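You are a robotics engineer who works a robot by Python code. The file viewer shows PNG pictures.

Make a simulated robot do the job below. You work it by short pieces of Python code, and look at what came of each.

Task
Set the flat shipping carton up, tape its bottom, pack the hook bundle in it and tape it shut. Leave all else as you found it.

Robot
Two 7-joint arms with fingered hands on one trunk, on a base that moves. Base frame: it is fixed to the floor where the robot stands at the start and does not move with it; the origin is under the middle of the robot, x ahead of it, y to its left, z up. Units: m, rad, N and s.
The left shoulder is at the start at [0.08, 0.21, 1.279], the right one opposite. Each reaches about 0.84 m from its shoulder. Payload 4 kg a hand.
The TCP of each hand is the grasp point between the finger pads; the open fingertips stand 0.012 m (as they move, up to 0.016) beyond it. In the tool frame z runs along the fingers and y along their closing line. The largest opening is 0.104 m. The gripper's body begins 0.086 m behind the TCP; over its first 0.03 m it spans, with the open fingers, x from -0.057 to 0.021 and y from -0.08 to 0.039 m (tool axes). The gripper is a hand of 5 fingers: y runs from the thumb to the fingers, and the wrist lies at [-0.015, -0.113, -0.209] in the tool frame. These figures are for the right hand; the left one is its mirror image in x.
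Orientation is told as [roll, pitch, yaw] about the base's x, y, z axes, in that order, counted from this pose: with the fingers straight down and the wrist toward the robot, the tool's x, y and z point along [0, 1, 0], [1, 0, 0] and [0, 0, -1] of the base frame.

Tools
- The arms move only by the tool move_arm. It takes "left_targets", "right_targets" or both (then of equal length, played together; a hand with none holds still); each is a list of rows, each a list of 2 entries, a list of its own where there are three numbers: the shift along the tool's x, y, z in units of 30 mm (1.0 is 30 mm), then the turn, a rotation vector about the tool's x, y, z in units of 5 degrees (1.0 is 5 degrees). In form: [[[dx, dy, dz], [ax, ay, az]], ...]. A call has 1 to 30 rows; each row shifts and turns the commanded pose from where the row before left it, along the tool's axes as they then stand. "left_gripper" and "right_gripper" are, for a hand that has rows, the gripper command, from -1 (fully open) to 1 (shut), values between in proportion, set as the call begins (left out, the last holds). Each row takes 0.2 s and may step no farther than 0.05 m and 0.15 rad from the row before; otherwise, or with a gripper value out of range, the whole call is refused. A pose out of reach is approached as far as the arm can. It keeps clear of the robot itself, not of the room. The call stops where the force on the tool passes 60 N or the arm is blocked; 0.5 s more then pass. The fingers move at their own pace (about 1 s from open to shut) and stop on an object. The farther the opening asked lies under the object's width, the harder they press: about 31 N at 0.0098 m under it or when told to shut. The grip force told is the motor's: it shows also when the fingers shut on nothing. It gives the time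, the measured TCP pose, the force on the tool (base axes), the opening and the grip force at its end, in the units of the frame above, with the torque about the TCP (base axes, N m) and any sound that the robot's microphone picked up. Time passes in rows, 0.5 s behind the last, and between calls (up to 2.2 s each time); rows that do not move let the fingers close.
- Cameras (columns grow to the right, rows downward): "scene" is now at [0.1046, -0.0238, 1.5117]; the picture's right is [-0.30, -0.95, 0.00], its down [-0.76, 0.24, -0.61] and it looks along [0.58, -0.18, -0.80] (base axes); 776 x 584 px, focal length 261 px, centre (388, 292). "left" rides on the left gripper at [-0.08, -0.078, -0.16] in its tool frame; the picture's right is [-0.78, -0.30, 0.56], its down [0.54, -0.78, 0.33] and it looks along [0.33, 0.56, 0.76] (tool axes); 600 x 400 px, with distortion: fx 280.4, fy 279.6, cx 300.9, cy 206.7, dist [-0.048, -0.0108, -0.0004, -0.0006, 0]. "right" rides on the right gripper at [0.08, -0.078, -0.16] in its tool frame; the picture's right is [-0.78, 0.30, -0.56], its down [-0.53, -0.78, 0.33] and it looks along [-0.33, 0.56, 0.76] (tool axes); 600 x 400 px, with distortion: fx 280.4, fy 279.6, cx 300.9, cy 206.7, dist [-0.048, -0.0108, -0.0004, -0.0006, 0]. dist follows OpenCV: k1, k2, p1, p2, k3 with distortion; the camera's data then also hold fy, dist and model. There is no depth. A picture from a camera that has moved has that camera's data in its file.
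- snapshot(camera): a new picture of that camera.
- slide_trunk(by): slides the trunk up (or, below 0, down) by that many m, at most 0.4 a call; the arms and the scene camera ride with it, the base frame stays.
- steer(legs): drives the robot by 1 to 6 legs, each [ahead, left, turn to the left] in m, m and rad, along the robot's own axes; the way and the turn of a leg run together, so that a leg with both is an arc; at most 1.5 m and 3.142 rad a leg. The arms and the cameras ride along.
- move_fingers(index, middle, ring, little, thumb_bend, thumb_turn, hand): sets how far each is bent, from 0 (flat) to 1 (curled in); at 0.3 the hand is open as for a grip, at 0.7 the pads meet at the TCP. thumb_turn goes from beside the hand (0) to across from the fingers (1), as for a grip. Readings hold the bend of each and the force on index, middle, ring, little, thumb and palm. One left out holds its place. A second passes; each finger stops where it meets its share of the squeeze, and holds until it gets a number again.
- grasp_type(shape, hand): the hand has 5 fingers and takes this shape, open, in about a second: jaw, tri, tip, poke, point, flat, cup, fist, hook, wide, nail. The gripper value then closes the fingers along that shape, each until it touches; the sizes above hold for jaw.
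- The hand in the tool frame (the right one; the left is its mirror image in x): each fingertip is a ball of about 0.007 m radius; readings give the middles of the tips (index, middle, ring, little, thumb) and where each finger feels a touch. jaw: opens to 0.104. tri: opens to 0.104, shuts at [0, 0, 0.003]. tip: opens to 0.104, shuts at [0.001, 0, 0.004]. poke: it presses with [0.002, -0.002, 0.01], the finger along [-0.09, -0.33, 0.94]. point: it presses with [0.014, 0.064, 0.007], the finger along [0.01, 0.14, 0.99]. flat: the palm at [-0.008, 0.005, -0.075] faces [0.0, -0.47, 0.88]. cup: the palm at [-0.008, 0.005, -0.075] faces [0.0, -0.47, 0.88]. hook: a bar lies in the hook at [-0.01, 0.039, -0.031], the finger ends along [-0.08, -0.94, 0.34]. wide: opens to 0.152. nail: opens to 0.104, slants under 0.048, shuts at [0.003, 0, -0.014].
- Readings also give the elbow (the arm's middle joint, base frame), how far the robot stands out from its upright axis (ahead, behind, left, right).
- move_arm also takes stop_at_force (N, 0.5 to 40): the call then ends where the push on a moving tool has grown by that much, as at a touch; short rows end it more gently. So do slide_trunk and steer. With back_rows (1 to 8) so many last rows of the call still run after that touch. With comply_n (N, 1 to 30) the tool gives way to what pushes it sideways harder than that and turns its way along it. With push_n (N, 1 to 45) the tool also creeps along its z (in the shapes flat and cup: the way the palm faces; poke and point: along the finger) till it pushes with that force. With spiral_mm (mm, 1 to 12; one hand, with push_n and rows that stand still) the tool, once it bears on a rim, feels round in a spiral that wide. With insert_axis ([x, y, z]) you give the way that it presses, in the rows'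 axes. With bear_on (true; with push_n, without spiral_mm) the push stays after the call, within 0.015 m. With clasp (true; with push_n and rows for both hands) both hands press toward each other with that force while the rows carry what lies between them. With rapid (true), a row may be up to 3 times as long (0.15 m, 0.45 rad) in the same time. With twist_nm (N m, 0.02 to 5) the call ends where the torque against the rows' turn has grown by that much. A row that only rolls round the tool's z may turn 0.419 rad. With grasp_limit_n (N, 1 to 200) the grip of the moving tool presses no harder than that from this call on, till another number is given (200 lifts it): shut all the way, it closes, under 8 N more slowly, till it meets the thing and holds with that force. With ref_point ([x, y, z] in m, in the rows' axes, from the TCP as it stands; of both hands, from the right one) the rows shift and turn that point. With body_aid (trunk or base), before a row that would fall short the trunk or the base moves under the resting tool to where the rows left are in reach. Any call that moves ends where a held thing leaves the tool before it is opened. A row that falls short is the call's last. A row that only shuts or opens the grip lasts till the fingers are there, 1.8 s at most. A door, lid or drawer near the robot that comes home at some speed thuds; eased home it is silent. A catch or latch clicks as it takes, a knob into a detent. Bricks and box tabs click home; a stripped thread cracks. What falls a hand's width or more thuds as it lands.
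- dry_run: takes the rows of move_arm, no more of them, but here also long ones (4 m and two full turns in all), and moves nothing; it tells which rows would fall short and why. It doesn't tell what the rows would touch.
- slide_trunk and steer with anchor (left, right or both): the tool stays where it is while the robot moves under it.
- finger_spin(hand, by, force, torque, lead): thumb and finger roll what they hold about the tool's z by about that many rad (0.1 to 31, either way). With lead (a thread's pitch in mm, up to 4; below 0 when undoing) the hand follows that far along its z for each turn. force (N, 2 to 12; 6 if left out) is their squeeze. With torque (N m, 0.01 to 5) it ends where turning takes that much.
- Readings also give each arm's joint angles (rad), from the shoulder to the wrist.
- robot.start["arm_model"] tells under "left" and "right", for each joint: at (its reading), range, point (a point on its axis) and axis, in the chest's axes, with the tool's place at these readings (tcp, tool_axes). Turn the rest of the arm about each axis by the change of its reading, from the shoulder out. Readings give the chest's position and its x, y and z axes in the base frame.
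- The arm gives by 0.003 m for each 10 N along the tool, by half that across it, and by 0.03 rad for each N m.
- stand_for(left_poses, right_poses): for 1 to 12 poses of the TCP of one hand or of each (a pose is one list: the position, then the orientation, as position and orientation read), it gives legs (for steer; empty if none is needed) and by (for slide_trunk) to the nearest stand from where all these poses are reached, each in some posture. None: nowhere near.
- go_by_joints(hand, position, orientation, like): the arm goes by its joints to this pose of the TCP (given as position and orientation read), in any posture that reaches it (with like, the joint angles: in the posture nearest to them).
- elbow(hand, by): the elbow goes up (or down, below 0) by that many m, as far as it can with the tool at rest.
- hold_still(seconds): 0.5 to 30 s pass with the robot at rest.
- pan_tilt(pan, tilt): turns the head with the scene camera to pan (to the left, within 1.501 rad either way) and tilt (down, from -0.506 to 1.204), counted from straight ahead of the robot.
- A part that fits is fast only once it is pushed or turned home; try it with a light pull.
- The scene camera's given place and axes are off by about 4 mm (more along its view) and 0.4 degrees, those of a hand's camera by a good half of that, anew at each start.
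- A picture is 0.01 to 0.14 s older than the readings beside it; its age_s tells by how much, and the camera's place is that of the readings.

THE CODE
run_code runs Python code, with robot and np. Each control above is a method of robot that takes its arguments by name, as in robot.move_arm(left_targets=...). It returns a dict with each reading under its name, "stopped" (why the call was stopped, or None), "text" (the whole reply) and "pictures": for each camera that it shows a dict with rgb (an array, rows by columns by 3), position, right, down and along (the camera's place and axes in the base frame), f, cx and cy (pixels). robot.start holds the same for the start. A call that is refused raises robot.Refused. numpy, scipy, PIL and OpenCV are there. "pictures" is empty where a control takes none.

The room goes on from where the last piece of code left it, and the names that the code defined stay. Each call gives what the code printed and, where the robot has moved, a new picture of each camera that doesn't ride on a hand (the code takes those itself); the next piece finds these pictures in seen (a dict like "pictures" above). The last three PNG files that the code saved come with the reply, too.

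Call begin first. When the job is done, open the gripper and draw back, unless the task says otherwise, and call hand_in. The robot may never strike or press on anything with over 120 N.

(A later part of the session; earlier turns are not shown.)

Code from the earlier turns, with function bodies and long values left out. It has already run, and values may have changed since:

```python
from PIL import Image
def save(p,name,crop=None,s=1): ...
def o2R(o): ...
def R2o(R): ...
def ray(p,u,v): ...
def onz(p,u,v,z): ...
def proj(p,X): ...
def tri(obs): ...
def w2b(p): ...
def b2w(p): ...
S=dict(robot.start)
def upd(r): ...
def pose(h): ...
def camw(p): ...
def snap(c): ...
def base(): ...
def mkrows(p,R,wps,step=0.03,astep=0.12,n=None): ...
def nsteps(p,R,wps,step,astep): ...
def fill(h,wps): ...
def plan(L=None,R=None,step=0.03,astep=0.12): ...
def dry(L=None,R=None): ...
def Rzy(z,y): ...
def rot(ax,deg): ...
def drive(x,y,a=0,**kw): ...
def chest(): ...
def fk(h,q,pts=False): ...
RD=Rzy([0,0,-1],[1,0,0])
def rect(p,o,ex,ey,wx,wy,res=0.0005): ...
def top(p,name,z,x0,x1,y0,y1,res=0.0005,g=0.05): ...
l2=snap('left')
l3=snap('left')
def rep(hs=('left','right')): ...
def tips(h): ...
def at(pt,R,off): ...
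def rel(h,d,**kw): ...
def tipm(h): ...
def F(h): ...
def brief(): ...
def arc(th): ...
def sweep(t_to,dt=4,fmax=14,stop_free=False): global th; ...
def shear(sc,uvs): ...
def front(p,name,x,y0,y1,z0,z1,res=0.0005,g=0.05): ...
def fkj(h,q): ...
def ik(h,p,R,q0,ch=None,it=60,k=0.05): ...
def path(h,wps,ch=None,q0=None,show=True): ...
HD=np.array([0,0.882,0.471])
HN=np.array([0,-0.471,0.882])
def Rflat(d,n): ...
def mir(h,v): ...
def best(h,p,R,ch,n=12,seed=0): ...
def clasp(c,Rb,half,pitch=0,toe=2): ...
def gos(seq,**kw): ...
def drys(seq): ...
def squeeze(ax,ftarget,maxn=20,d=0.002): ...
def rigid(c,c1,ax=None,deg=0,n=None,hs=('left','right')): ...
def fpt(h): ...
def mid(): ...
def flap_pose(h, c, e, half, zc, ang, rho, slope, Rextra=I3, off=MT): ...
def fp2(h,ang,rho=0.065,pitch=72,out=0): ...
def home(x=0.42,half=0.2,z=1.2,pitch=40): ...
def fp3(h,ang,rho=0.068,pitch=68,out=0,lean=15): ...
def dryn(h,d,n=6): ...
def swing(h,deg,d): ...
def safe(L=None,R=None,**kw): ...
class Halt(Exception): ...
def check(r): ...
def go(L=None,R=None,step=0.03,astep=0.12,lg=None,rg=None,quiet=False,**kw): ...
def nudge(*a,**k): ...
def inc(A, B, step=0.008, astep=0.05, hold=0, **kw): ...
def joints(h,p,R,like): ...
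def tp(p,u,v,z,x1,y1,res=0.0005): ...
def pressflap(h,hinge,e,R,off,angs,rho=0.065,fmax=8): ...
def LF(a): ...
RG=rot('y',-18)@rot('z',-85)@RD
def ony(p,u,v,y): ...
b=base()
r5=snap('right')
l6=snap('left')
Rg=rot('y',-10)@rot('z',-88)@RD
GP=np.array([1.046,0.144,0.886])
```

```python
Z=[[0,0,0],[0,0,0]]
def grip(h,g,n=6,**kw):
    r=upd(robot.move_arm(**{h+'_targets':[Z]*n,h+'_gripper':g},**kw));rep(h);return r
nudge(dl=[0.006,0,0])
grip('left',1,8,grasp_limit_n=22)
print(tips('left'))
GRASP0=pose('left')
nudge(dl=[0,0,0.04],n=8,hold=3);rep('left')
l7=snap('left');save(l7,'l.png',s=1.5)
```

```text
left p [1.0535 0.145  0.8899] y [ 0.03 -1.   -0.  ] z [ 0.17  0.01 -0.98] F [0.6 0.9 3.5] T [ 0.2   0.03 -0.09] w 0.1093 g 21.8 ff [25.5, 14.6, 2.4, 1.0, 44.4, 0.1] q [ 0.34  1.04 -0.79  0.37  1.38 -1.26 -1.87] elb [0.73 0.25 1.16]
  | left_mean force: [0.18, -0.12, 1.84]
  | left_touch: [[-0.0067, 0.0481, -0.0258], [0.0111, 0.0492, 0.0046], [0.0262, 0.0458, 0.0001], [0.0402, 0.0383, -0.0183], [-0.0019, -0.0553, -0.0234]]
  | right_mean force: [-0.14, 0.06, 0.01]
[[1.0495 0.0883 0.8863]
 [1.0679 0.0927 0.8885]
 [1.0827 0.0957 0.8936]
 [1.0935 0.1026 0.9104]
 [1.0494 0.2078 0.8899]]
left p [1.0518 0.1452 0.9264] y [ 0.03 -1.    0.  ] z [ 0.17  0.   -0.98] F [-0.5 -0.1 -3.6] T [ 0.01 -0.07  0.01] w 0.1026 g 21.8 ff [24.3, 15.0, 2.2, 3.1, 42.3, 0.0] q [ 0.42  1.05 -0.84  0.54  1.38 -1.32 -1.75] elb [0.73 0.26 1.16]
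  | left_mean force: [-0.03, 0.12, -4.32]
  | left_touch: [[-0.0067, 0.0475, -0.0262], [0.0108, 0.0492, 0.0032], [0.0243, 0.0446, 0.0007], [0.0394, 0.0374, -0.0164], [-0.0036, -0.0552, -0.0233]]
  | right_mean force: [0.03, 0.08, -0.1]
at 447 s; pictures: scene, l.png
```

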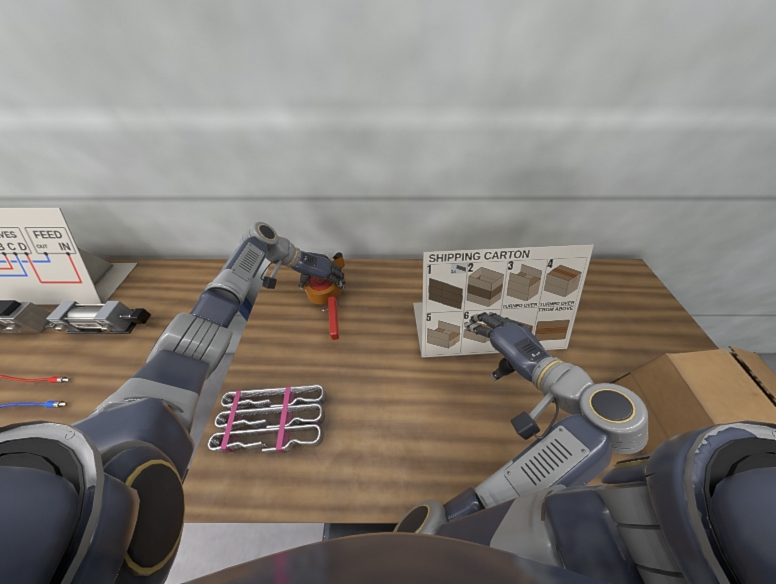

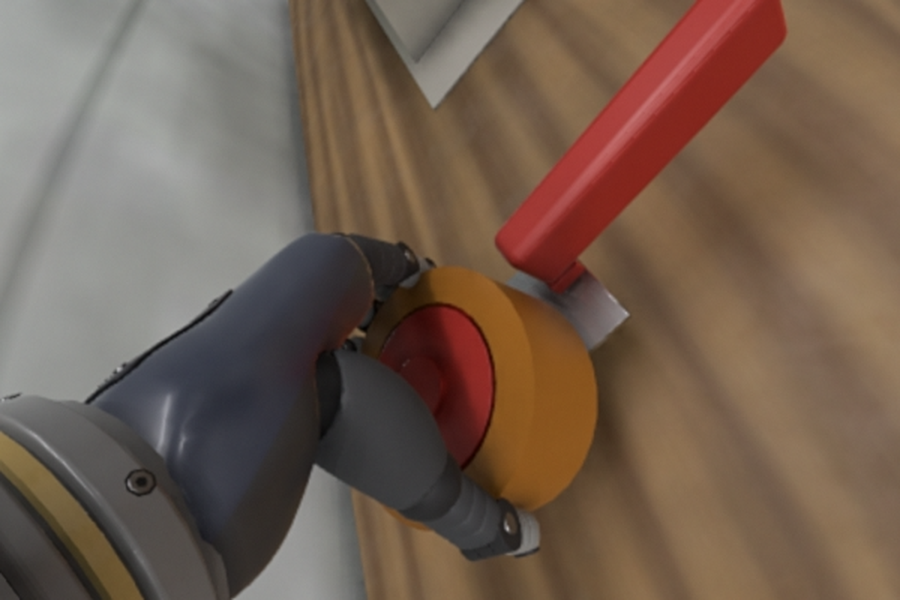

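```python
u0=np.array([0.9954-0.876,0.1086-0.0922,0]);u0/=np.linalg.norm(u0)
RGUN0=np.stack([u0,np.cross([0,0,1],u0),[0,0,1.]],1);PGUN0=np.array([1.167,0.0985,0.8885])
for n,p in dict(roll=[1.0546,0.144,0.8885],hend=[0.876,0.0922,0.9],hroot=[0.9954,0.1086,0.9],blade=[1.153,0.123,0.8885],plate=[0.9784,0.1473,0.863]).items(): print(n,RGUN0.T@(np.array(p)-PGUN0))
pg,Rg_=GRASP0;GINL=(Rg_.T@(PGUN0-pg),Rg_.T@RGUN0)
safe(L=([0.97,0.145,1.03],None),step=0.015)
drive(0.0,-0.1,0)
upd(robot.slide_trunk(by=0.1));rep()
```

```text
roll [-0.1052  0.0604  0.    ]
hend [-0.2892  0.0334  0.0115]
hroot [-0.1686  0.0334  0.0115]
blade [-0.0105  0.0262  0.    ]
plate [-0.1802  0.074  -0.0255]
left p [0.9695 0.146  1.0286] y [ 0.04 -1.    0.  ] z [ 0.18  0.   -0.98] F [ 0.1  0.9 -3.9] T [ 0.05  0.   -0.02] w 0.1026 g 22.2 ff [24.1, 15.1, 2.2, 2.2, 41.1, 0.0] q [ 0.72  0.95 -0.89  1.25  1.32 -1.56 -1.34] elb [0.66 0.32 1.13]
  | left_touch: [[-0.007, 0.0474, -0.0253], [0.0099, 0.0487, 0.0037], [0.0251, 0.0447, 0.0007], [0.0401, 0.0373, -0.0171], [-0.0025, -0.054, -0.023]]
base [ 0.0031 -0.0953  0.004 ] None
left p [0.5513 0.1091 1.1283] y [ 0.03 -1.    0.  ] z [ 0.17  0.   -0.98] F [ 1.2 -0.1 -3.8] T [ 0.04 -0.03 -0.01] w 0.1035 g 21.8 ff [26.1, 15.1, 2.2, 0.5, 41.1, 0.0] q [ 0.72  0.94 -0.9   1.25  1.32 -1.56 -1.34] elb [0.24 0.28 1.24]
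right p [ 0.3639 -0.2931  1.1406] y [0.82 0.38 0.43] z [ 0.38  0.18 -0.91] F [0.8 0.5 0.2] T [-0.03 -0.02  0.02] w 0.0987 g 0.0 ff [0.1, 0.0, 0.0, 0.1, 0.0, 0.0] q [ 1.45 -0.5  -0.6   2.34  0.79 -1.62 -1.22] elb [ 0.05 -0.15  1.16]
  | left_touch: [[-0.0069, 0.0487, -0.0254], [0.0096, 0.0489, 0.005], [0.0237, 0.0454, -0.0007], [0.0397, 0.0381, -0.0162], [-0.0021, -0.0544, -0.0232]]
at 454 s; pictures: scene
```

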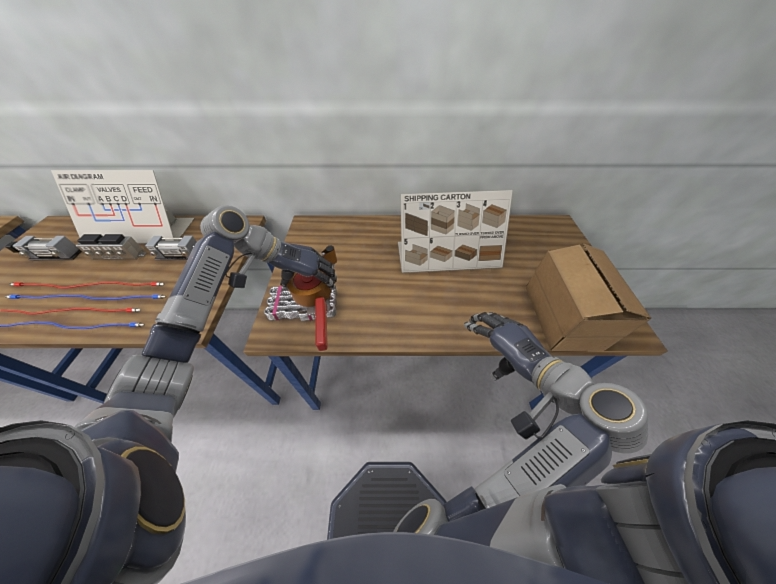

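```python
Rr=rot('z',60)@rot('y',-10)@RD;pr=np.array([0.45,-0.22,1.15])
q,e,P=ik('right',pr,Rr,[0.9,0.7,-0.9,1.6,1.2,-1.6,-1.1]);print(q,e)
joints('right',pr,Rr,q)
upd(robot.grasp_type(shape='hook',hand='right'));upd(robot.hold_still(seconds=1.5))
ims=[]
for g in(-1,-0.5,0,0.5,1):
    upd(robot.move_arm(right_targets=[Z]*6,right_gripper=g));print(g,S['right_bend'],S['right_fingertips'])
    ims.append(np.asarray(snap('right')['rgb'])[80:380,200:560])
Image.fromarray(np.vstack([np.hstack(ims[:3]),np.hstack(ims[3:]+[ims[0]*0])]).astype(np.uint8)).save('a.png')
```

```text
[ 1.0538  0.7073 -1.2028  1.8745  1.1896 -1.3379 -0.5496] 1.6653345369377348e-16
right p [ 0.4507 -0.2199  1.1498] y [0.5  0.85 0.18] z [ 0.08  0.15 -0.98] F [ 0.4 -0.3 -0.3] T [ 0.02 -0.01  0.03] w 0.0987 g 0.1 ff [0.0, 0.0, 0.1, 0.0, 0.0, 0.1] q [ 1.04  0.68 -1.18  1.89  1.17 -1.36 -0.55] elb [ 0.16 -0.48  1.18]
  | left_touch: [[-0.0073, 0.0482, -0.0257], [0.0101, 0.0492, 0.0052], [0.0242, 0.0464, 0.0004], [0.0397, 0.0376, -0.0173], [-0.002, -0.055, -0.0226]]
-1 [0.59, 0.53, 0.58, 0.68, 0.76, 0.14] [[0.0077, 0.0324, -0.0163], [-0.0111, 0.0364, -0.0109], [-0.0296, 0.0314, -0.0157], [-0.0462, 0.0209, -0.0305], [0.0491, 0.0478, -0.0422]]
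-0.5 [0.73, 0.71, 0.73, 0.75, 0.74, 0.13] [[0.0067, 0.0207, -0.0227], [-0.0106, 0.0235, -0.019], [-0.0285, 0.0168, -0.0234], [-0.0455, 0.0117, -0.0371], [0.0492, 0.0498, -0.0421]]
0 [0.81, 0.79, 0.79, 0.82, 0.73, 0.13] [[0.0074, 0.0106, -0.033], [-0.0104, 0.0122, -0.0297], [-0.028, 0.0087, -0.0346], [-0.0441, 0.0045, -0.0461], [0.0502, 0.0489, -0.0427]]
0.5 [0.88, 0.86, 0.87, 0.88, 0.76, 0.13] [[0.0073, 0.0062, -0.0429], [-0.0094, 0.0071, -0.0399], [-0.0271, 0.0026, -0.0451], [-0.0446, -0.0004, -0.0548], [0.0488, 0.0477, -0.0416]]
1 [1.0, 1.0, 1.0, 0.96, 0.82, 0.13] [[0.0085, 0.0014, -0.062], [-0.0102, -0.0001, -0.06], [-0.0277, -0.0011, -0.0631], [-0.0439, 0.0001, -0.0635], [0.0381, 0.0531, -0.0435]]
at 470 s; pictures: scene, a.png
```

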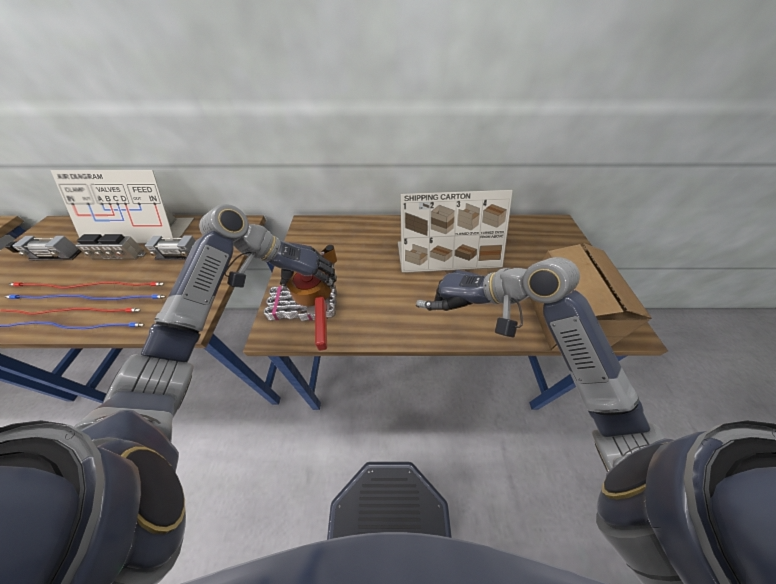

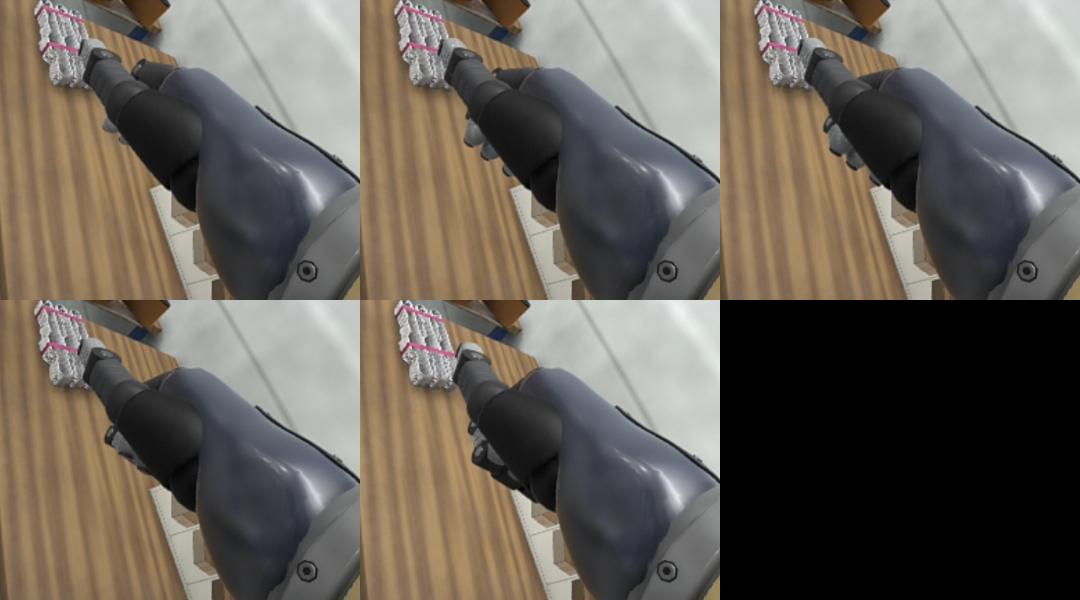

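```python
def Rgun(beta,yaw=0):
    b=np.radians(beta);u=np.array([-np.sin(b),0,-np.cos(b)]);v=np.array([np.cos(b),0,-np.sin(b)]);return rot('z',yaw)@np.stack([u,v,np.cross(u,v)],1)
def gripT(psi,hc=(0.015,-0.052),uh=-0.232):
    # tool pose in the gun frame; psi = angle of tool z from -w toward +v (deg)
    s=np.radians(psi);z=np.array([0,np.sin(s),-np.cos(s)]);x=np.array([-1.,0,0]);R=np.stack([x,np.cross(z,x),z],1)
    return np.array([uh,0.0334,0])-R@np.array([-0.018,hc[0],hc[1]]),R
def stroke(zt,x0=0.495,x1=0.768,y=-0.723):
    return [([x1+0.012,y,zt-0.045],38),([x1+0.012,y,zt],35),([x1,y,zt+0.012],25),([x1-0.1,y,zt+0.012],-5),([x0+0.08,y,zt+0.012],-25),([x0,y,zt+0.012],-55),([x0-0.012,y,zt-0.02],-60),([x0-0.012,y,zt-0.07],-58),([x0-0.02,y,zt-0.07],-20)]
for psi in(-45,-28,0,28):
    pT,RT=gripT(psi);print('psi',psi,'palm normal',(RT@HN).round(2),'axis',(RT@[0,.6,.8]).round(2))
    for zt in(1.0545,0.966):
      for ch in([0.12,-0.72,1.44],[0.2,-0.68,1.44],[0.2,-0.72,1.36]):
        w=[(np.array(p)+Rgun(b)@pT,Rgun(b)@RT) for p,b in stroke(zt)]
        B=best('right',*w[3],ch,5)
        if not B: print('none');continue
        B=[x for x in B if x[1][5]<0 and x[1][1]>0] or B
        o=path('right',w[3::-1],ch,B[0][1],False)[::-1]+path('right',w[4:],ch,B[0][1],False)
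        print('  ',zt,ch,' '.join('%.2f'%m if e<0.002 else 'XXXX' for q,e,m in o),o[0][0].round(1),o[-2][0].round(1))
```

```text
psi -45 palm normal [ 0.   -0.96 -0.29] axis [ 0.   -0.14 -0.99]
   1.0545 [0.12, -0.72, 1.44] XXXX XXXX XXXX 0.46 0.54 0.37 0.47 0.52 0.39 [-0.   1.4 -0.1  0.1  1.7 -1.6 -3. ] [-0.6 -0.6  0.2  1.9  1.7 -1.3 -1.2]
   1.0545 [0.2, -0.68, 1.44] XXXX XXXX XXXX 0.49 0.23 0.20 0.13 0.22 0.51 [-0.4  1.9 -0.5  0.1  1.9 -2.  -1.3] [-0.4 -0.9  0.2  2.   1.7 -1.4 -1.5]
   1.0545 [0.2, -0.72, 1.36] XXXX XXXX XXXX 0.57 0.43 XXXX 0.09 0.16 0.29 [-0.4  2.1 -0.5  0.1  1.8 -2.  -1.2] [-0.5 -1.   0.1  2.3  1.6 -1.2 -1.2]
   0.966 [0.12, -0.72, 1.44] XXXX XXXX XXXX 0.41 0.44 0.55 0.56 0.63 0.44 [ 0.1  0.8 -0.3  0.7  1.7 -1.  -3. ] [-0.6 -0.5  0.2  1.6  1.7 -1.3 -1.5]
   0.966 [0.2, -0.68, 1.44] XXXX XXXX XXXX 0.45 0.13 0.29 0.27 0.37 0.56 [-0.5  1.8 -0.5  0.1  2.  -2.  -1.4] [-0.5 -0.8  0.2  1.7  1.7 -1.4 -1.7]
   0.966 [0.2, -0.72, 1.36] XXXX XXXX XXXX 0.55 0.33 0.26 0.19 0.27 0.53 [-0.5  1.9 -0.5  0.1  1.9 -2.  -1.3] [-0.5 -0.9  0.   2.   1.7 -1.2 -1.5]
psi -28 palm normal [ 0.   -0.83 -0.56] axis [ 0.    0.15 -0.99]
   1.0545 [0.12, -0.72, 1.44] XXXX XXXX XXXX 0.73 0.65 0.47 0.43 0.50 0.62 [ 0.   1.8  0.   0.1  1.6 -1.4 -0.4] [-0.3 -0.7  0.1  1.8  1.9 -1.3 -1.5]
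   1.0545 [0.2, -0.68, 1.44] XXXX XXXX XXXX 0.69 0.41 0.13 0.13 0.23 0.47 [ 0.1  1.6  0.1  0.1  1.5 -1.4 -0.2] [-0.3 -0.9  0.1  1.8  1.9 -1.5 -1.7]
   1.0545 [0.2, -0.72, 1.36] XXXX XXXX 0.23 0.81 0.27 0.06 0.02 0.11 0.21 [ 0.   1.6  0.1  0.1  1.5 -1.4  0.1] [-0.4 -1.  -0.   2.1  1.9 -1.2 -1.6]
   0.966 [0.12, -0.72, 1.44] XXXX XXXX XXXX 0.69 0.61 0.56 0.55 0.57 0.71 [ 0.   1.7  0.1  0.1  1.6 -1.4 -0.6] [-0.3 -0.5  0.1  1.4  1.9 -1.4 -1.7]
   0.966 [0.2, -0.68, 1.44] XXXX XXXX XXXX 0.63 0.44 0.27 0.31 0.42 0.55 [ 0.1  1.6  0.   0.1  1.6 -1.4 -0.4] [-0.3 -0.7  0.1  1.4  2.  -1.5 -1.9]
   0.966 [0.2, -0.72, 1.36] XXXX XXXX XXXX 0.76 0.44 0.17 0.18 0.27 0.49 [ 0.   1.6  0.1  0.1  1.5 -1.3 -0.2] [-0.3 -0.9 -0.   1.8  1.9 -1.3 -1.7]
psi 0 palm normal [ 0.   -0.47 -0.88] axis [ 0.   0.6 -0.8]
   1.0545 [0.12, -0.72, 1.44] XXXX XXXX 0.04 0.96 0.53 0.37 0.41 0.41 0.53 [-0.   1.6  0.2  0.1  1.4 -0.8  0.1] [ 0.1 -0.7 -0.2  1.5  2.1 -1.6 -1.8]
   1.0545 [0.2, -0.68, 1.44] XXXX 0.41 0.90 0.65 0.34 0.11 0.20 0.30 0.21 [-0.   1.3 -0.   0.1  1.3 -1.   0.4] [-0.1 -0.8 -0.   1.5  2.2 -1.7 -1.9]
   1.0545 [0.2, -0.72, 1.36] 0.31 0.53 0.96 0.56 0.14 XXXX 0.06 0.14 0.19 [-0.1  1.2 -0.2  0.3  1.3 -1.   0.8] [-0.1 -1.  -0.2  1.8  2.2 -1.5 -1.9]
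   0.966 [0.12, -0.72, 1.44] XXXX XXXX XXXX 1.15 0.80 0.45 0.32 0.26 0.58 [ 0.   1.5  0.3  0.1  1.4 -0.8 -0.1] [ 0.2 -0.4 -0.2  1.   2.1 -1.7 -2. ]
   0.966 [0.2, -0.68, 1.44] XXXX XXXX 0.70 0.85 0.54 0.32 0.22 0.16 0.35 [ 0.   1.2  0.1  0.1  1.4 -0.9  0.2] [-0.1 -0.6 -0.1  1.   2.2 -1.9 -2.1]
   0.966 [0.2, -0.72, 1.36] XXXX 0.36 0.87 0.68 0.39 0.16 0.24 0.34 0.23 [-0.1  1.3  0.   0.1  1.3 -0.9  0.4] [-0.  -0.8 -0.2  1.4  2.2 -1.7 -2. ]
psi 28 palm normal [ 0. -0. -1.] axis [ 0.    0.91 -0.42]
   1.0545 [0.12, -0.72, 1.44] XXXX XXXX 0.63 0.83 0.58 0.55 0.44 0.35 0.59 [-0.2  1.5  0.3  0.1  0.4 -0.3  1.1] [-0.5 -0.4 -0.4  1.2  0.   1.7  0.7]
   1.0545 [0.2, -0.68, 1.44] 0.63 0.82 1.19 0.52 0.41 0.44 0.28 0.19 0.37 [-0.1  1.  -0.3  0.7  0.6 -0.7  1.4] [-0.7 -0.5 -0.5  1.2  0.1  1.8  0.5]
   1.0545 [0.2, -0.72, 1.36] 0.70 0.83 1.02 0.46 0.13 0.02 XXXX XXXX XXXX [-0.3  1.1  0.2  0.7  0.2 -0.9  1.4] [-1.8 -0.4 -0.1  1.5 -2.5 -1.7  3. ]
   0.966 [0.12, -0.72, 1.44] XXXX XXXX 0.42 1.03 0.84 0.42 0.16 XXXX 0.65 [-0.1  1.3  0.8  0.1  0.  -0.3  0.9] [-0.2 -0.1 -0.9  0.6  0.2  2.   0.7]
   0.966 [0.2, -0.68, 1.44] 0.31 0.63 1.04 0.74 0.26 0.07 XXXX XXXX 0.17 [-0.1  1.  -0.3  0.3  0.9 -0.4  1.1] [ 0.1 -0.4 -0.5  0.6  2.7 -2.  -2.3]
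   0.966 [0.2, -0.72, 1.36] 0.54 0.75 1.13 0.60 0.42 0.49 0.31 0.21 0.48 [-0.2  1.   0.   0.6  0.4 -0.7  1.4] [-0.6 -0.4 -0.6  1.1  0.1  1.8  0.5]
at 470 s; pictures: none, as the robot has not moved
```

```python
def hand_for(gp,gR,T):
    # T=(pos,R) of the gun in the tool frame
    R=gR@T[1].T;return (np.array(gp)-R@T[0],R)
def gun_of(h,T):
    p,R=pose(h);return p+R@T[0],R@T[1]
upd(robot.grasp_type(shape='flat',hand='right'))
safe(R=([0.42,-0.34,1.15],rot('z',50)@rot('y',-10)@RD),quiet=True)
drive(0.04,-0.27,0)
gR=rot('z',-4);gp=np.array([0.648,-0.23,0.8885])
safe(L=hand_for(gp+[0,0,0.1],gR,GINL),step=0.02,astep=0.06)
safe(L=hand_for(gp+[0,0,0.02],gR,GINL),step=0.015)
sc=snap('scene');top(sc,'a.png',0.92,0.3,0.72,-0.4,-0.05)
print(gun_of('left',GINL))
```

```text
base [ 0.0386 -0.2766  0.003 ] None
left p [ 0.545  -0.1602  0.9915] y [-0.18 -0.98  0.  ] z [ 0.17 -0.03 -0.99] F [-0.   0.8 -4.4] T [ 0.01 -0.05  0.  ] w 0.1034 g 22.2 ff [25.2, 15.2, 2.1, 0.5, 40.3, 0.0] q [ 0.61  0.69 -1.03  1.17  1.22 -1.36 -1.57] elb [0.26 0.06 1.18]
  | left_touch: [[-0.0069, 0.0481, -0.0259], [0.0105, 0.0484, 0.0049], [0.0249, 0.0457, 0.0003], [0.0403, 0.039, -0.0165], [-0.0022, -0.055, -0.0229]]
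left p [ 0.5475 -0.1582  0.9108] y [-0.17 -0.98 -0.  ] z [ 0.17 -0.03 -0.98] F [-0.   0.5 -3.4] T [ 0.01 -0.05 -0.02] w 0.1034 g 21.5 ff [25.0, 15.4, 2.2, 0.5, 40.0, 0.0] q [ 0.52  0.65 -1.03  0.91  1.25 -1.19 -1.78] elb [0.26 0.04 1.18]
  | left_touch: [[-0.0072, 0.0474, -0.0258], [0.0107, 0.0489, 0.0049], [0.025, 0.0456, 0.0], [0.0401, 0.0382, -0.0172], [-0.0026, -0.0547, -0.0237]]
(array([ 0.6493, -0.2267,  0.9094]), array([[ 0.9978,  0.0665, -0.0002],
       [-0.0665,  0.9978, -0.001 ],
       [ 0.0001,  0.001 ,  1.    ]]))
at 479 s; pictures: scene, a.png
```

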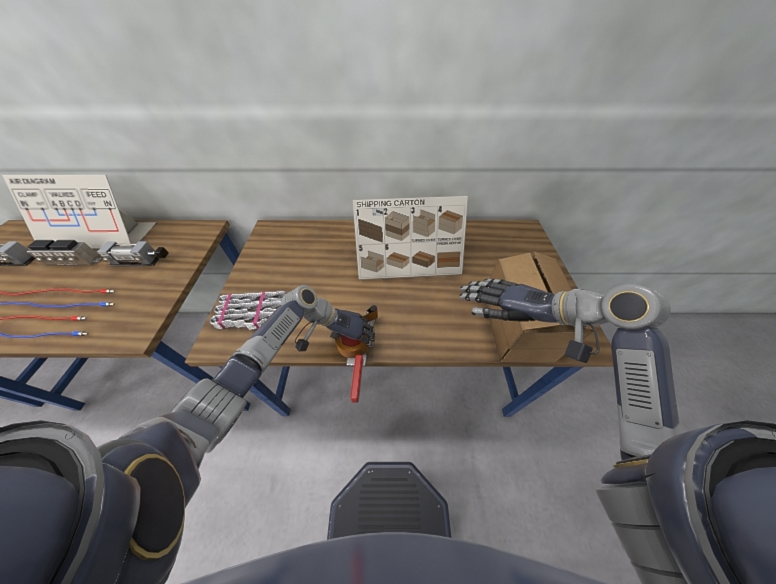

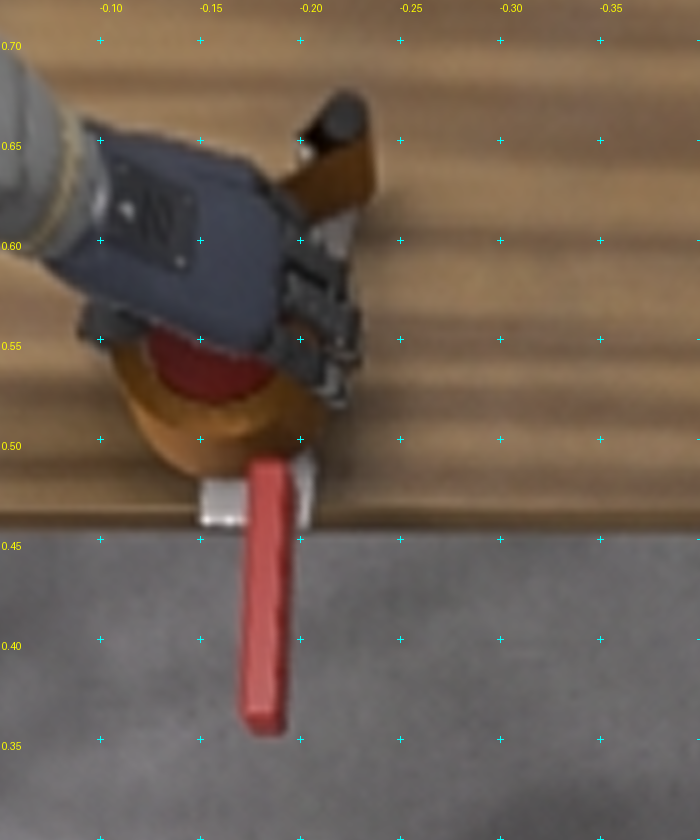

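```python
nudge(dl=[0,0,-0.012],n=3)
for i in range(8):
    nudge(dl=[0,0,-0.002],hold=3);print(pose('left')[0],F('left'))
    if F('left')[2]>-0.8:break
grip('left',-1,7)
nudge(dl=[0,0,0.07],n=5)
l8=snap('left');save(l8,'l.png',s=2)
safe(L=([0.66,-0.12,0.99],rot('z',-100)@rot('y',-5)@RD))
l9=snap('left');save(l9,'a.png',s=2)
```

```text
[ 0.548  -0.1604  0.8962] [-0.0054  0.4123 -4.4   ]
[ 0.5484 -0.159   0.8932] [ 0.0255 -0.0967 -3.3   ]
[ 0.5473 -0.1606  0.891 ] [-0.4526 -0.6365 -4.1   ]
[ 0.5471 -0.1604  0.8901] [-1.1952 -1.3496  0.1   ]
left p [ 0.5475 -0.1604  0.8904] y [-0.17 -0.98 -0.  ] z [ 0.17 -0.03 -0.98] F [-0.1 -0.1 -0.7] T [-0.02  0.    0.01] w 0.152 g 0.1 ff [0.1, 0.0, 0.0, 0.1, 0.1, 0.0] q [ 0.48  0.65 -1.01  0.82  1.27 -1.15 -1.84] elb [0.26 0.03 1.18]
  | left_mean force: [-0.19, 0.31, -0.21]
  | right_mean force: [-0.07, 0.13, 0.0]
NOT RUN: left hand would fall short: row 5 (row 5: joint 4 at its end (1 is at the shoulder); short by 0.025 m and 0.035 rad; the last pose is in reach with the trunk moved by -0.1 m; with body_aid the robot looks for a place from which the rows are in reach)
left fingertips at the last pose, as now bent (base frame): [[0.567, -0.356, 1.012], [0.582, -0.363, 1.01], [0.598, -0.37, 1.014], [0.617, -0.37, 1.033], [0.643, -0.208, 0.997]]
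at 488 s; pictures: scene, l.png, a.png
```

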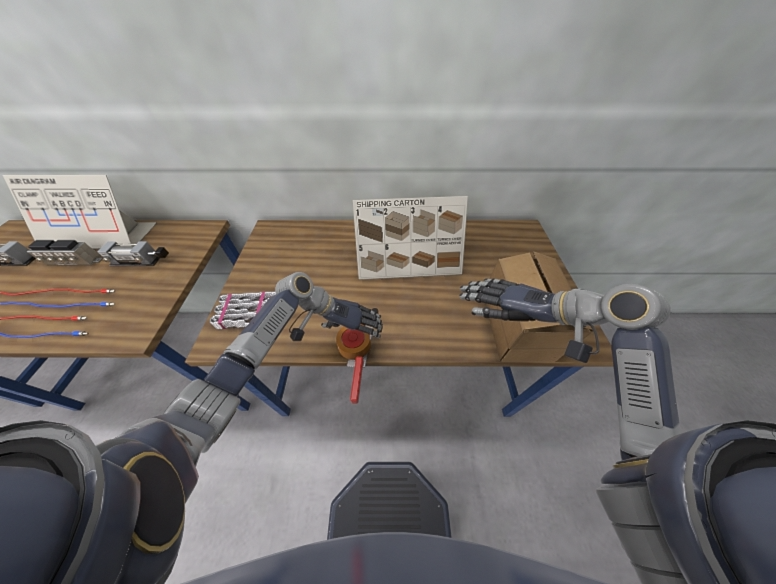

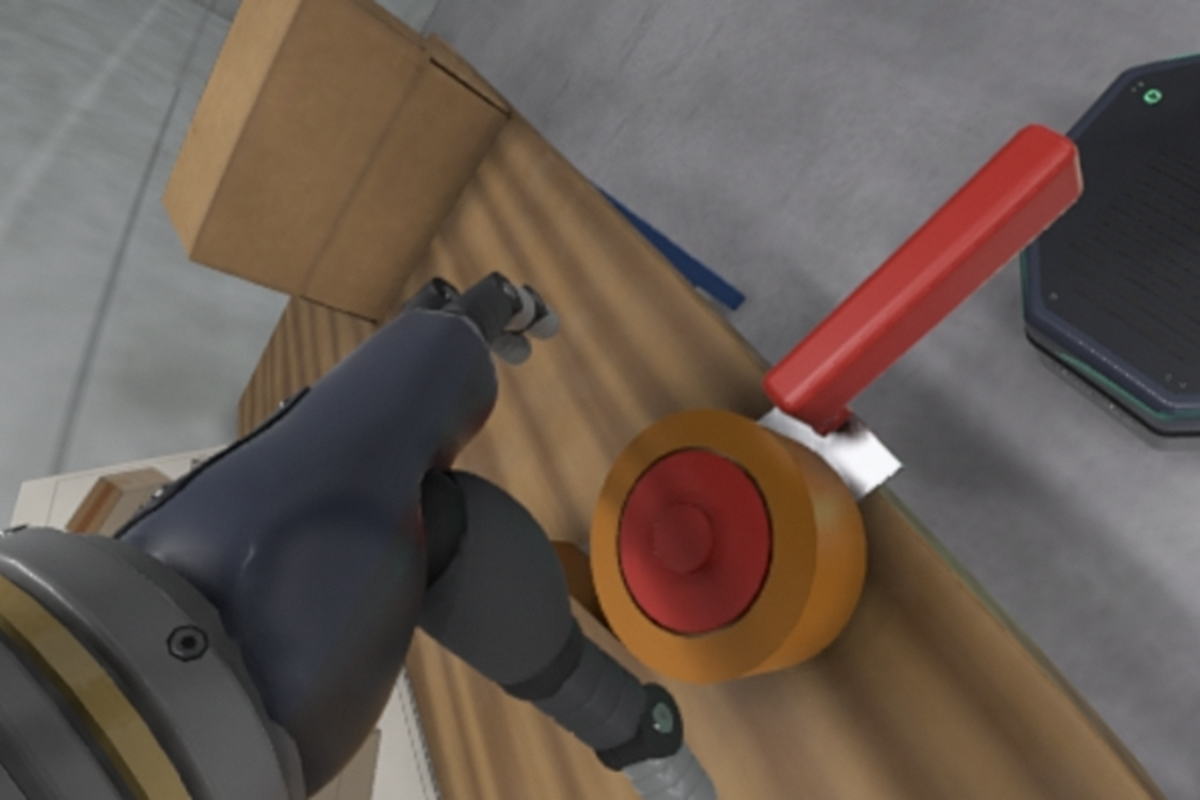

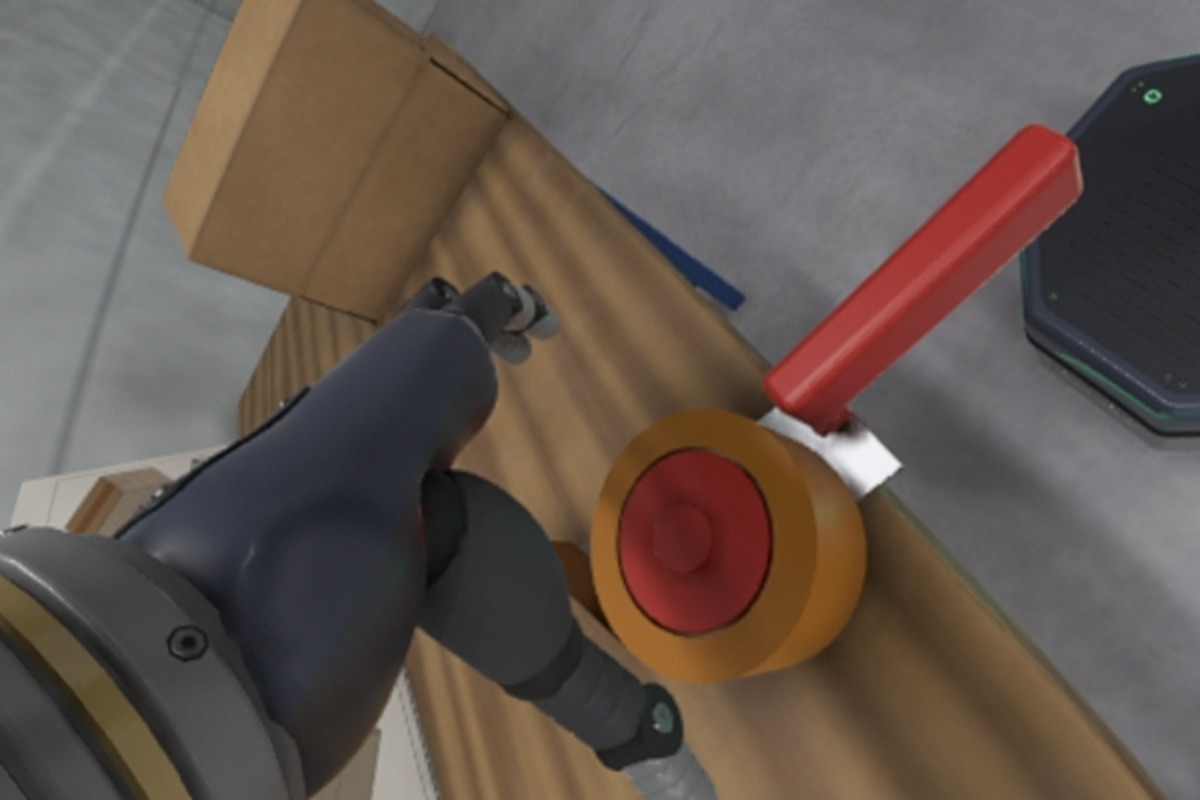

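```python
a=onz(l8,782/2,385/2,0.902);b=onz(l8,1048/2,137/2,0.902);hub=onz(l8,680/2,538/2,0.919);print(a,b,hub)
u=(a-b)/np.linalg.norm(a-b);print(np.degrees(np.arctan2(u[1],u[0])))
gR=np.stack([u,np.cross([0,0,1],u),[0,0,1.]],1);gp=(a+b)/2-gR@[-0.229,0.0334,0];gp[2]=0.8885;print(gp,gp+gR@[-0.1052,0.0604,0])
safe(L=([0.53,-0.02,1.08],rot('z',-95)@RD),quiet=True)
upd(robot.slide_trunk(by=-0.07))
pT,RT=gripT(20,hc=(0.016,-0.050),uh=-0.228)
print(pT,RT)
tgt=(gp+gR@pT,gR@RT)
safe(R=(tgt[0]+[-0.01,0,0.07],tgt[1]))
l9=snap('left');save(l9,'l.png',s=2)
```

```text
[ 0.4853 -0.1802  0.902 ] [ 0.3656 -0.1725  0.902 ] [ 0.5516 -0.1547  0.919 ]
-3.672724633934597
[ 0.6518 -0.2243  0.8885] [ 0.5507 -0.1573  0.8885]
[-0.246   0.0355 -0.0525] [[-1.      0.      0.    ]
 [ 0.      0.9397  0.342 ]
 [ 0.      0.342  -0.9397]]
right p [ 0.3963 -0.1734  0.9058] y [0.06 0.94 0.34] z [ 0.02  0.34 -0.94] F [-0.5  1.4  0.6] T [-0.02 -0.01  0.02] w 0.0963 g 0.1 ff [0.0, 0.1, 0.0, 0.0, 0.0, 0.0] q [ 0.66  0.28 -1.37  1.46  1.14 -0.92 -1.15] elb [ 0.17 -0.55  1.06]
at 495 s; pictures: scene, l.png
```

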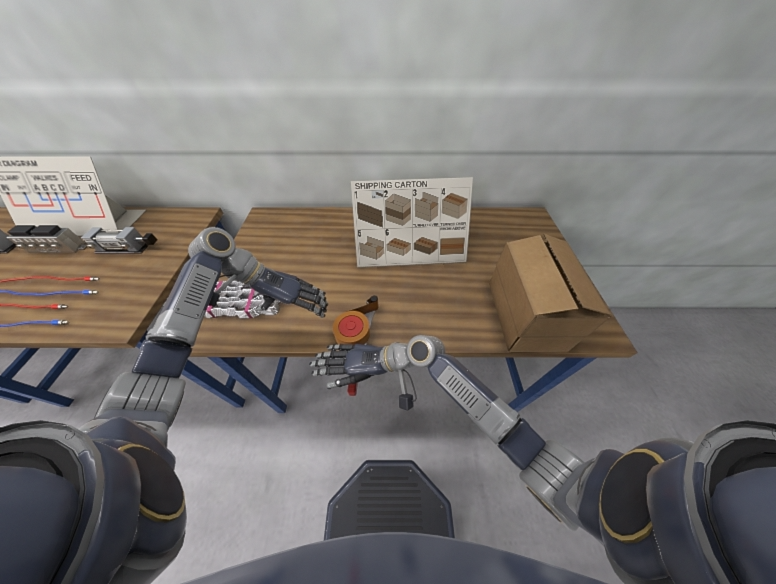

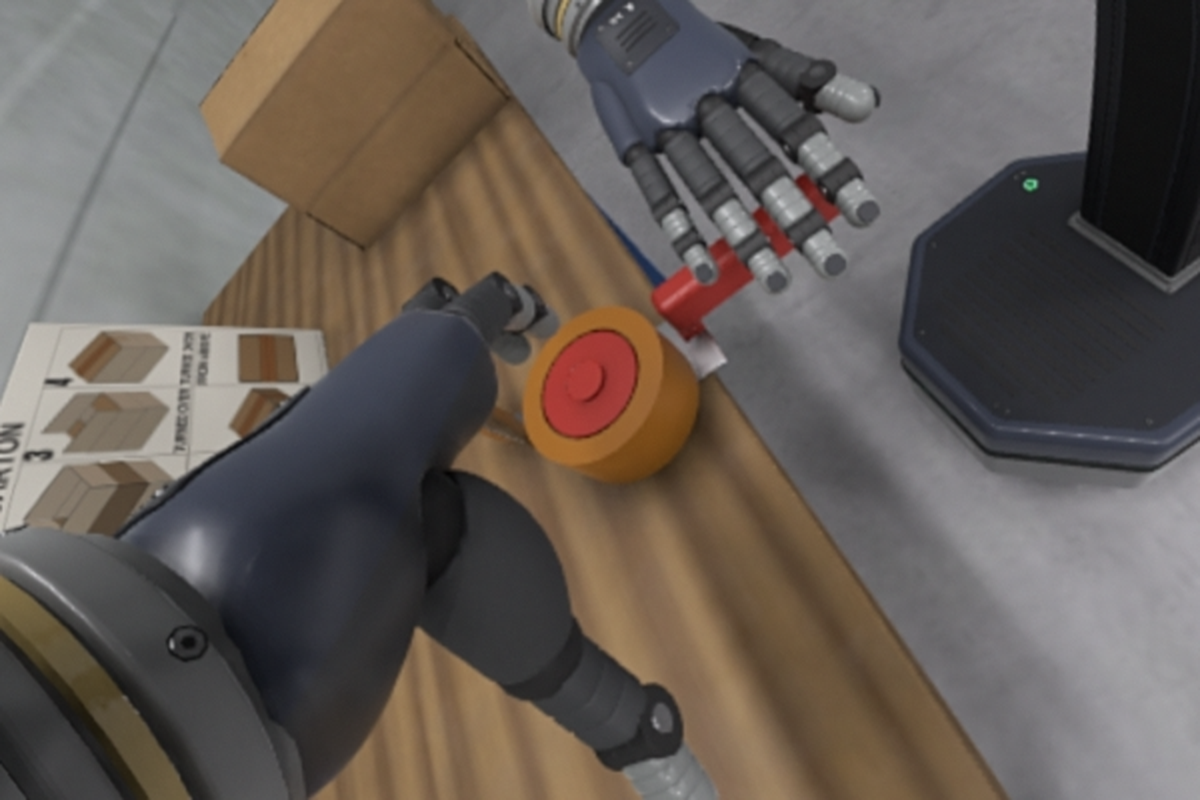

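```python
p,R=pose('right');n=R@HN
for nm,(u_,v_) in dict(MCP=(714,106),PIP=(774,186),DIP=(806,230),tip=(830,262),lMCP=(638,155),lPIP=(668,208),iMCP=(752,72),iPIP=(803,130)).items():
    o,d=ray(l9,u_/2,v_/2);X=o+d*((p+n*-0.074-o)@n)/(d@n);t=R.T@(X-p);print(nm,t,'along',t@HD)
upd(robot.grasp_type(shape='jaw',hand='right'));upd(robot.hold_still(seconds=1))
r9=snap('right');save(r9,'r.png',s=1.5);l9=snap('left');save(l9,'l.png',s=2)
```

```text
MCP [-0.0051  0.0168 -0.0749] along -0.020486396339313734
PIP [-0.0089  0.071  -0.046 ] along 0.04093807418182289
DIP [-0.0108  0.096  -0.0326] along 0.06936599675646207
tip [-0.0118  0.1129 -0.0236] along 0.08849268489668405
lMCP [-0.0485  0.0089 -0.0791] along -0.029430520560378582
lPIP [-0.0518  0.0452 -0.0597] along 0.011716237720062007
iMCP [ 0.0181  0.016  -0.0753] along -0.021384108264924036
iPIP [ 0.0156  0.0581 -0.0528] along 0.026386920882131886
at 497 s; pictures: scene, r.png, l.png
```

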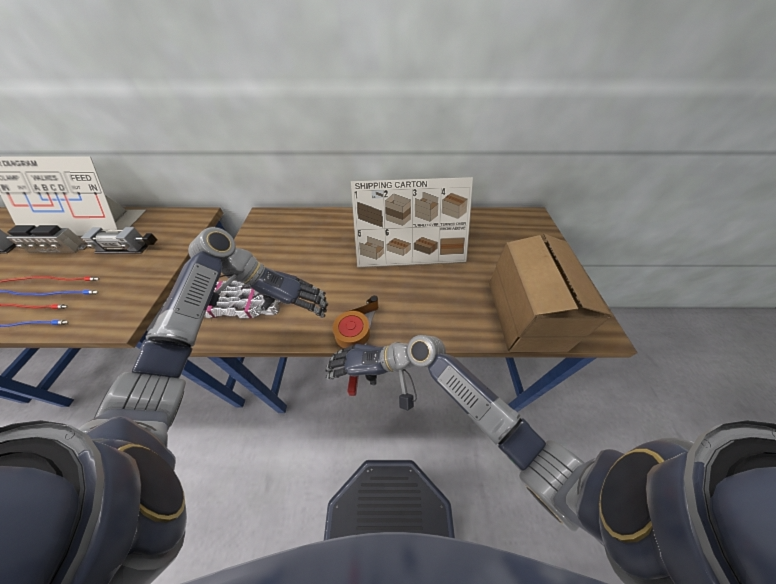

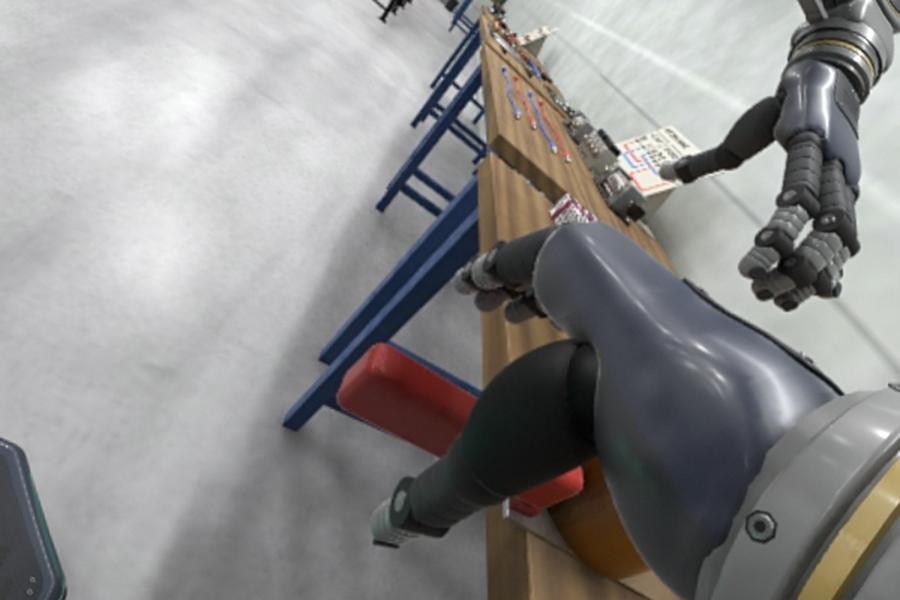

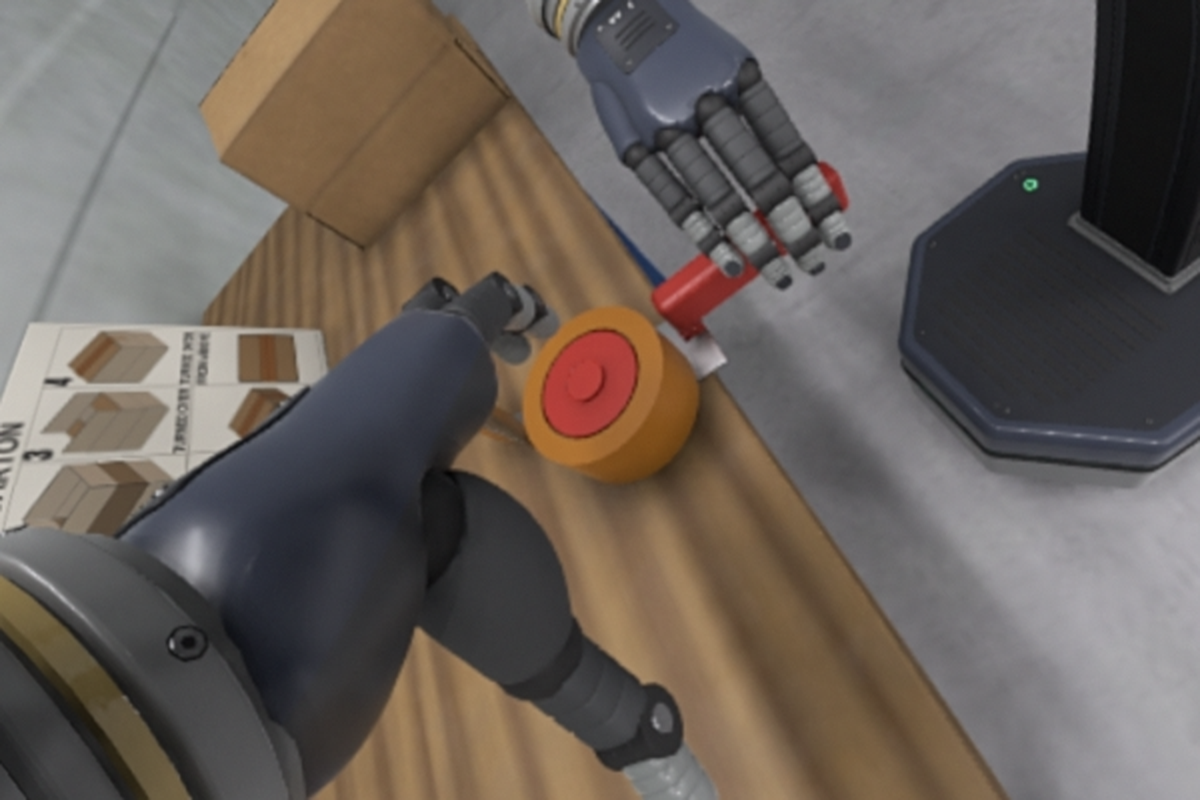

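```python
pT,RT=gripT(18,hc=(0.004,-0.057),uh=-0.224)
tgt=(gp+gR@pT,gR@RT);zt_=tgt[1][:,2]
safe(R=(tgt[0]-zt_*0.05,tgt[1]),step=0.01,quiet=True)
safe(R=(tgt[0]-zt_*0.016,tgt[1]),step=0.005)
for i in range(10):
    nudge(dr=zt_*0.002,hold=1);print((pose('right')[0]-tgt[0]).round(4),F('right').round(1),S['right_finger forces'])
    if sum(S['right_finger forces'])>0.7:print(S['right_touch']);break
r9=snap('right');save(r9,'r.png',s=1.5);l9=snap('left');save(l9,'l.png',s=2)
```

```text
right p [ 0.4141 -0.1671  0.8487] y [0.06 0.95 0.3 ] z [ 0.02  0.3  -0.95] F [ 0.9 -0.3 -0.8] T [ 0.02 -0.   -0.04] w 0.0969 g 0.1 ff [0.0, 0.1, 0.1, 0.0, 0.1, 0.0] q [ 0.44  0.36 -1.28  1.21  1.29 -0.79 -1.28] elb [ 0.2  -0.54  1.07]
[ 0.0002 -0.0049  0.0137] [-0.7 -0.3  0.4] [0.1, 0.1, 0.1, 0.0, 0.1, 0.1]
[ 0.0004 -0.0049  0.0117] [-0.1 -0.   0. ] [0.0, 0.0, 0.0, 0.1, 0.1, 0.0]
[ 0.0007 -0.0039  0.0099] [-1.3 -0.3  0.1] [0.0, 0.0, 0.1, 0.1, 0.0, 0.1]
[-0.0009 -0.0025  0.0071] [-0.1  0.3 -0.2] [0.0, 0.0, 0.1, 0.0, 0.0, 0.0]
[-0.0001 -0.0009  0.0047] [0.5 0.5 0.2] [0.0, 0.0, 0.1, 0.0, 0.0, 0.0]
[-0.0006 -0.0023  0.0033] [-0.3 -0.1 -1.4] [0.1, 0.1, 0.1, 0.0, 0.1, 0.0]
[-0.0005 -0.0008  0.0023] [-0.9  0.6 -0.1] [0.1, 0.1, 0.0, 0.2, 0.0, 0.1]
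[ 0.0009 -0.0001 -0.0008] [0.3 0.2 2.4] [0.0, 0.0, 0.0, 2.4, 0.0, 0.1]
[None, None, None, [-0.0482, 0.0177, -0.0708], None]
at 508 s; pictures: scene, r.png, l.png
```

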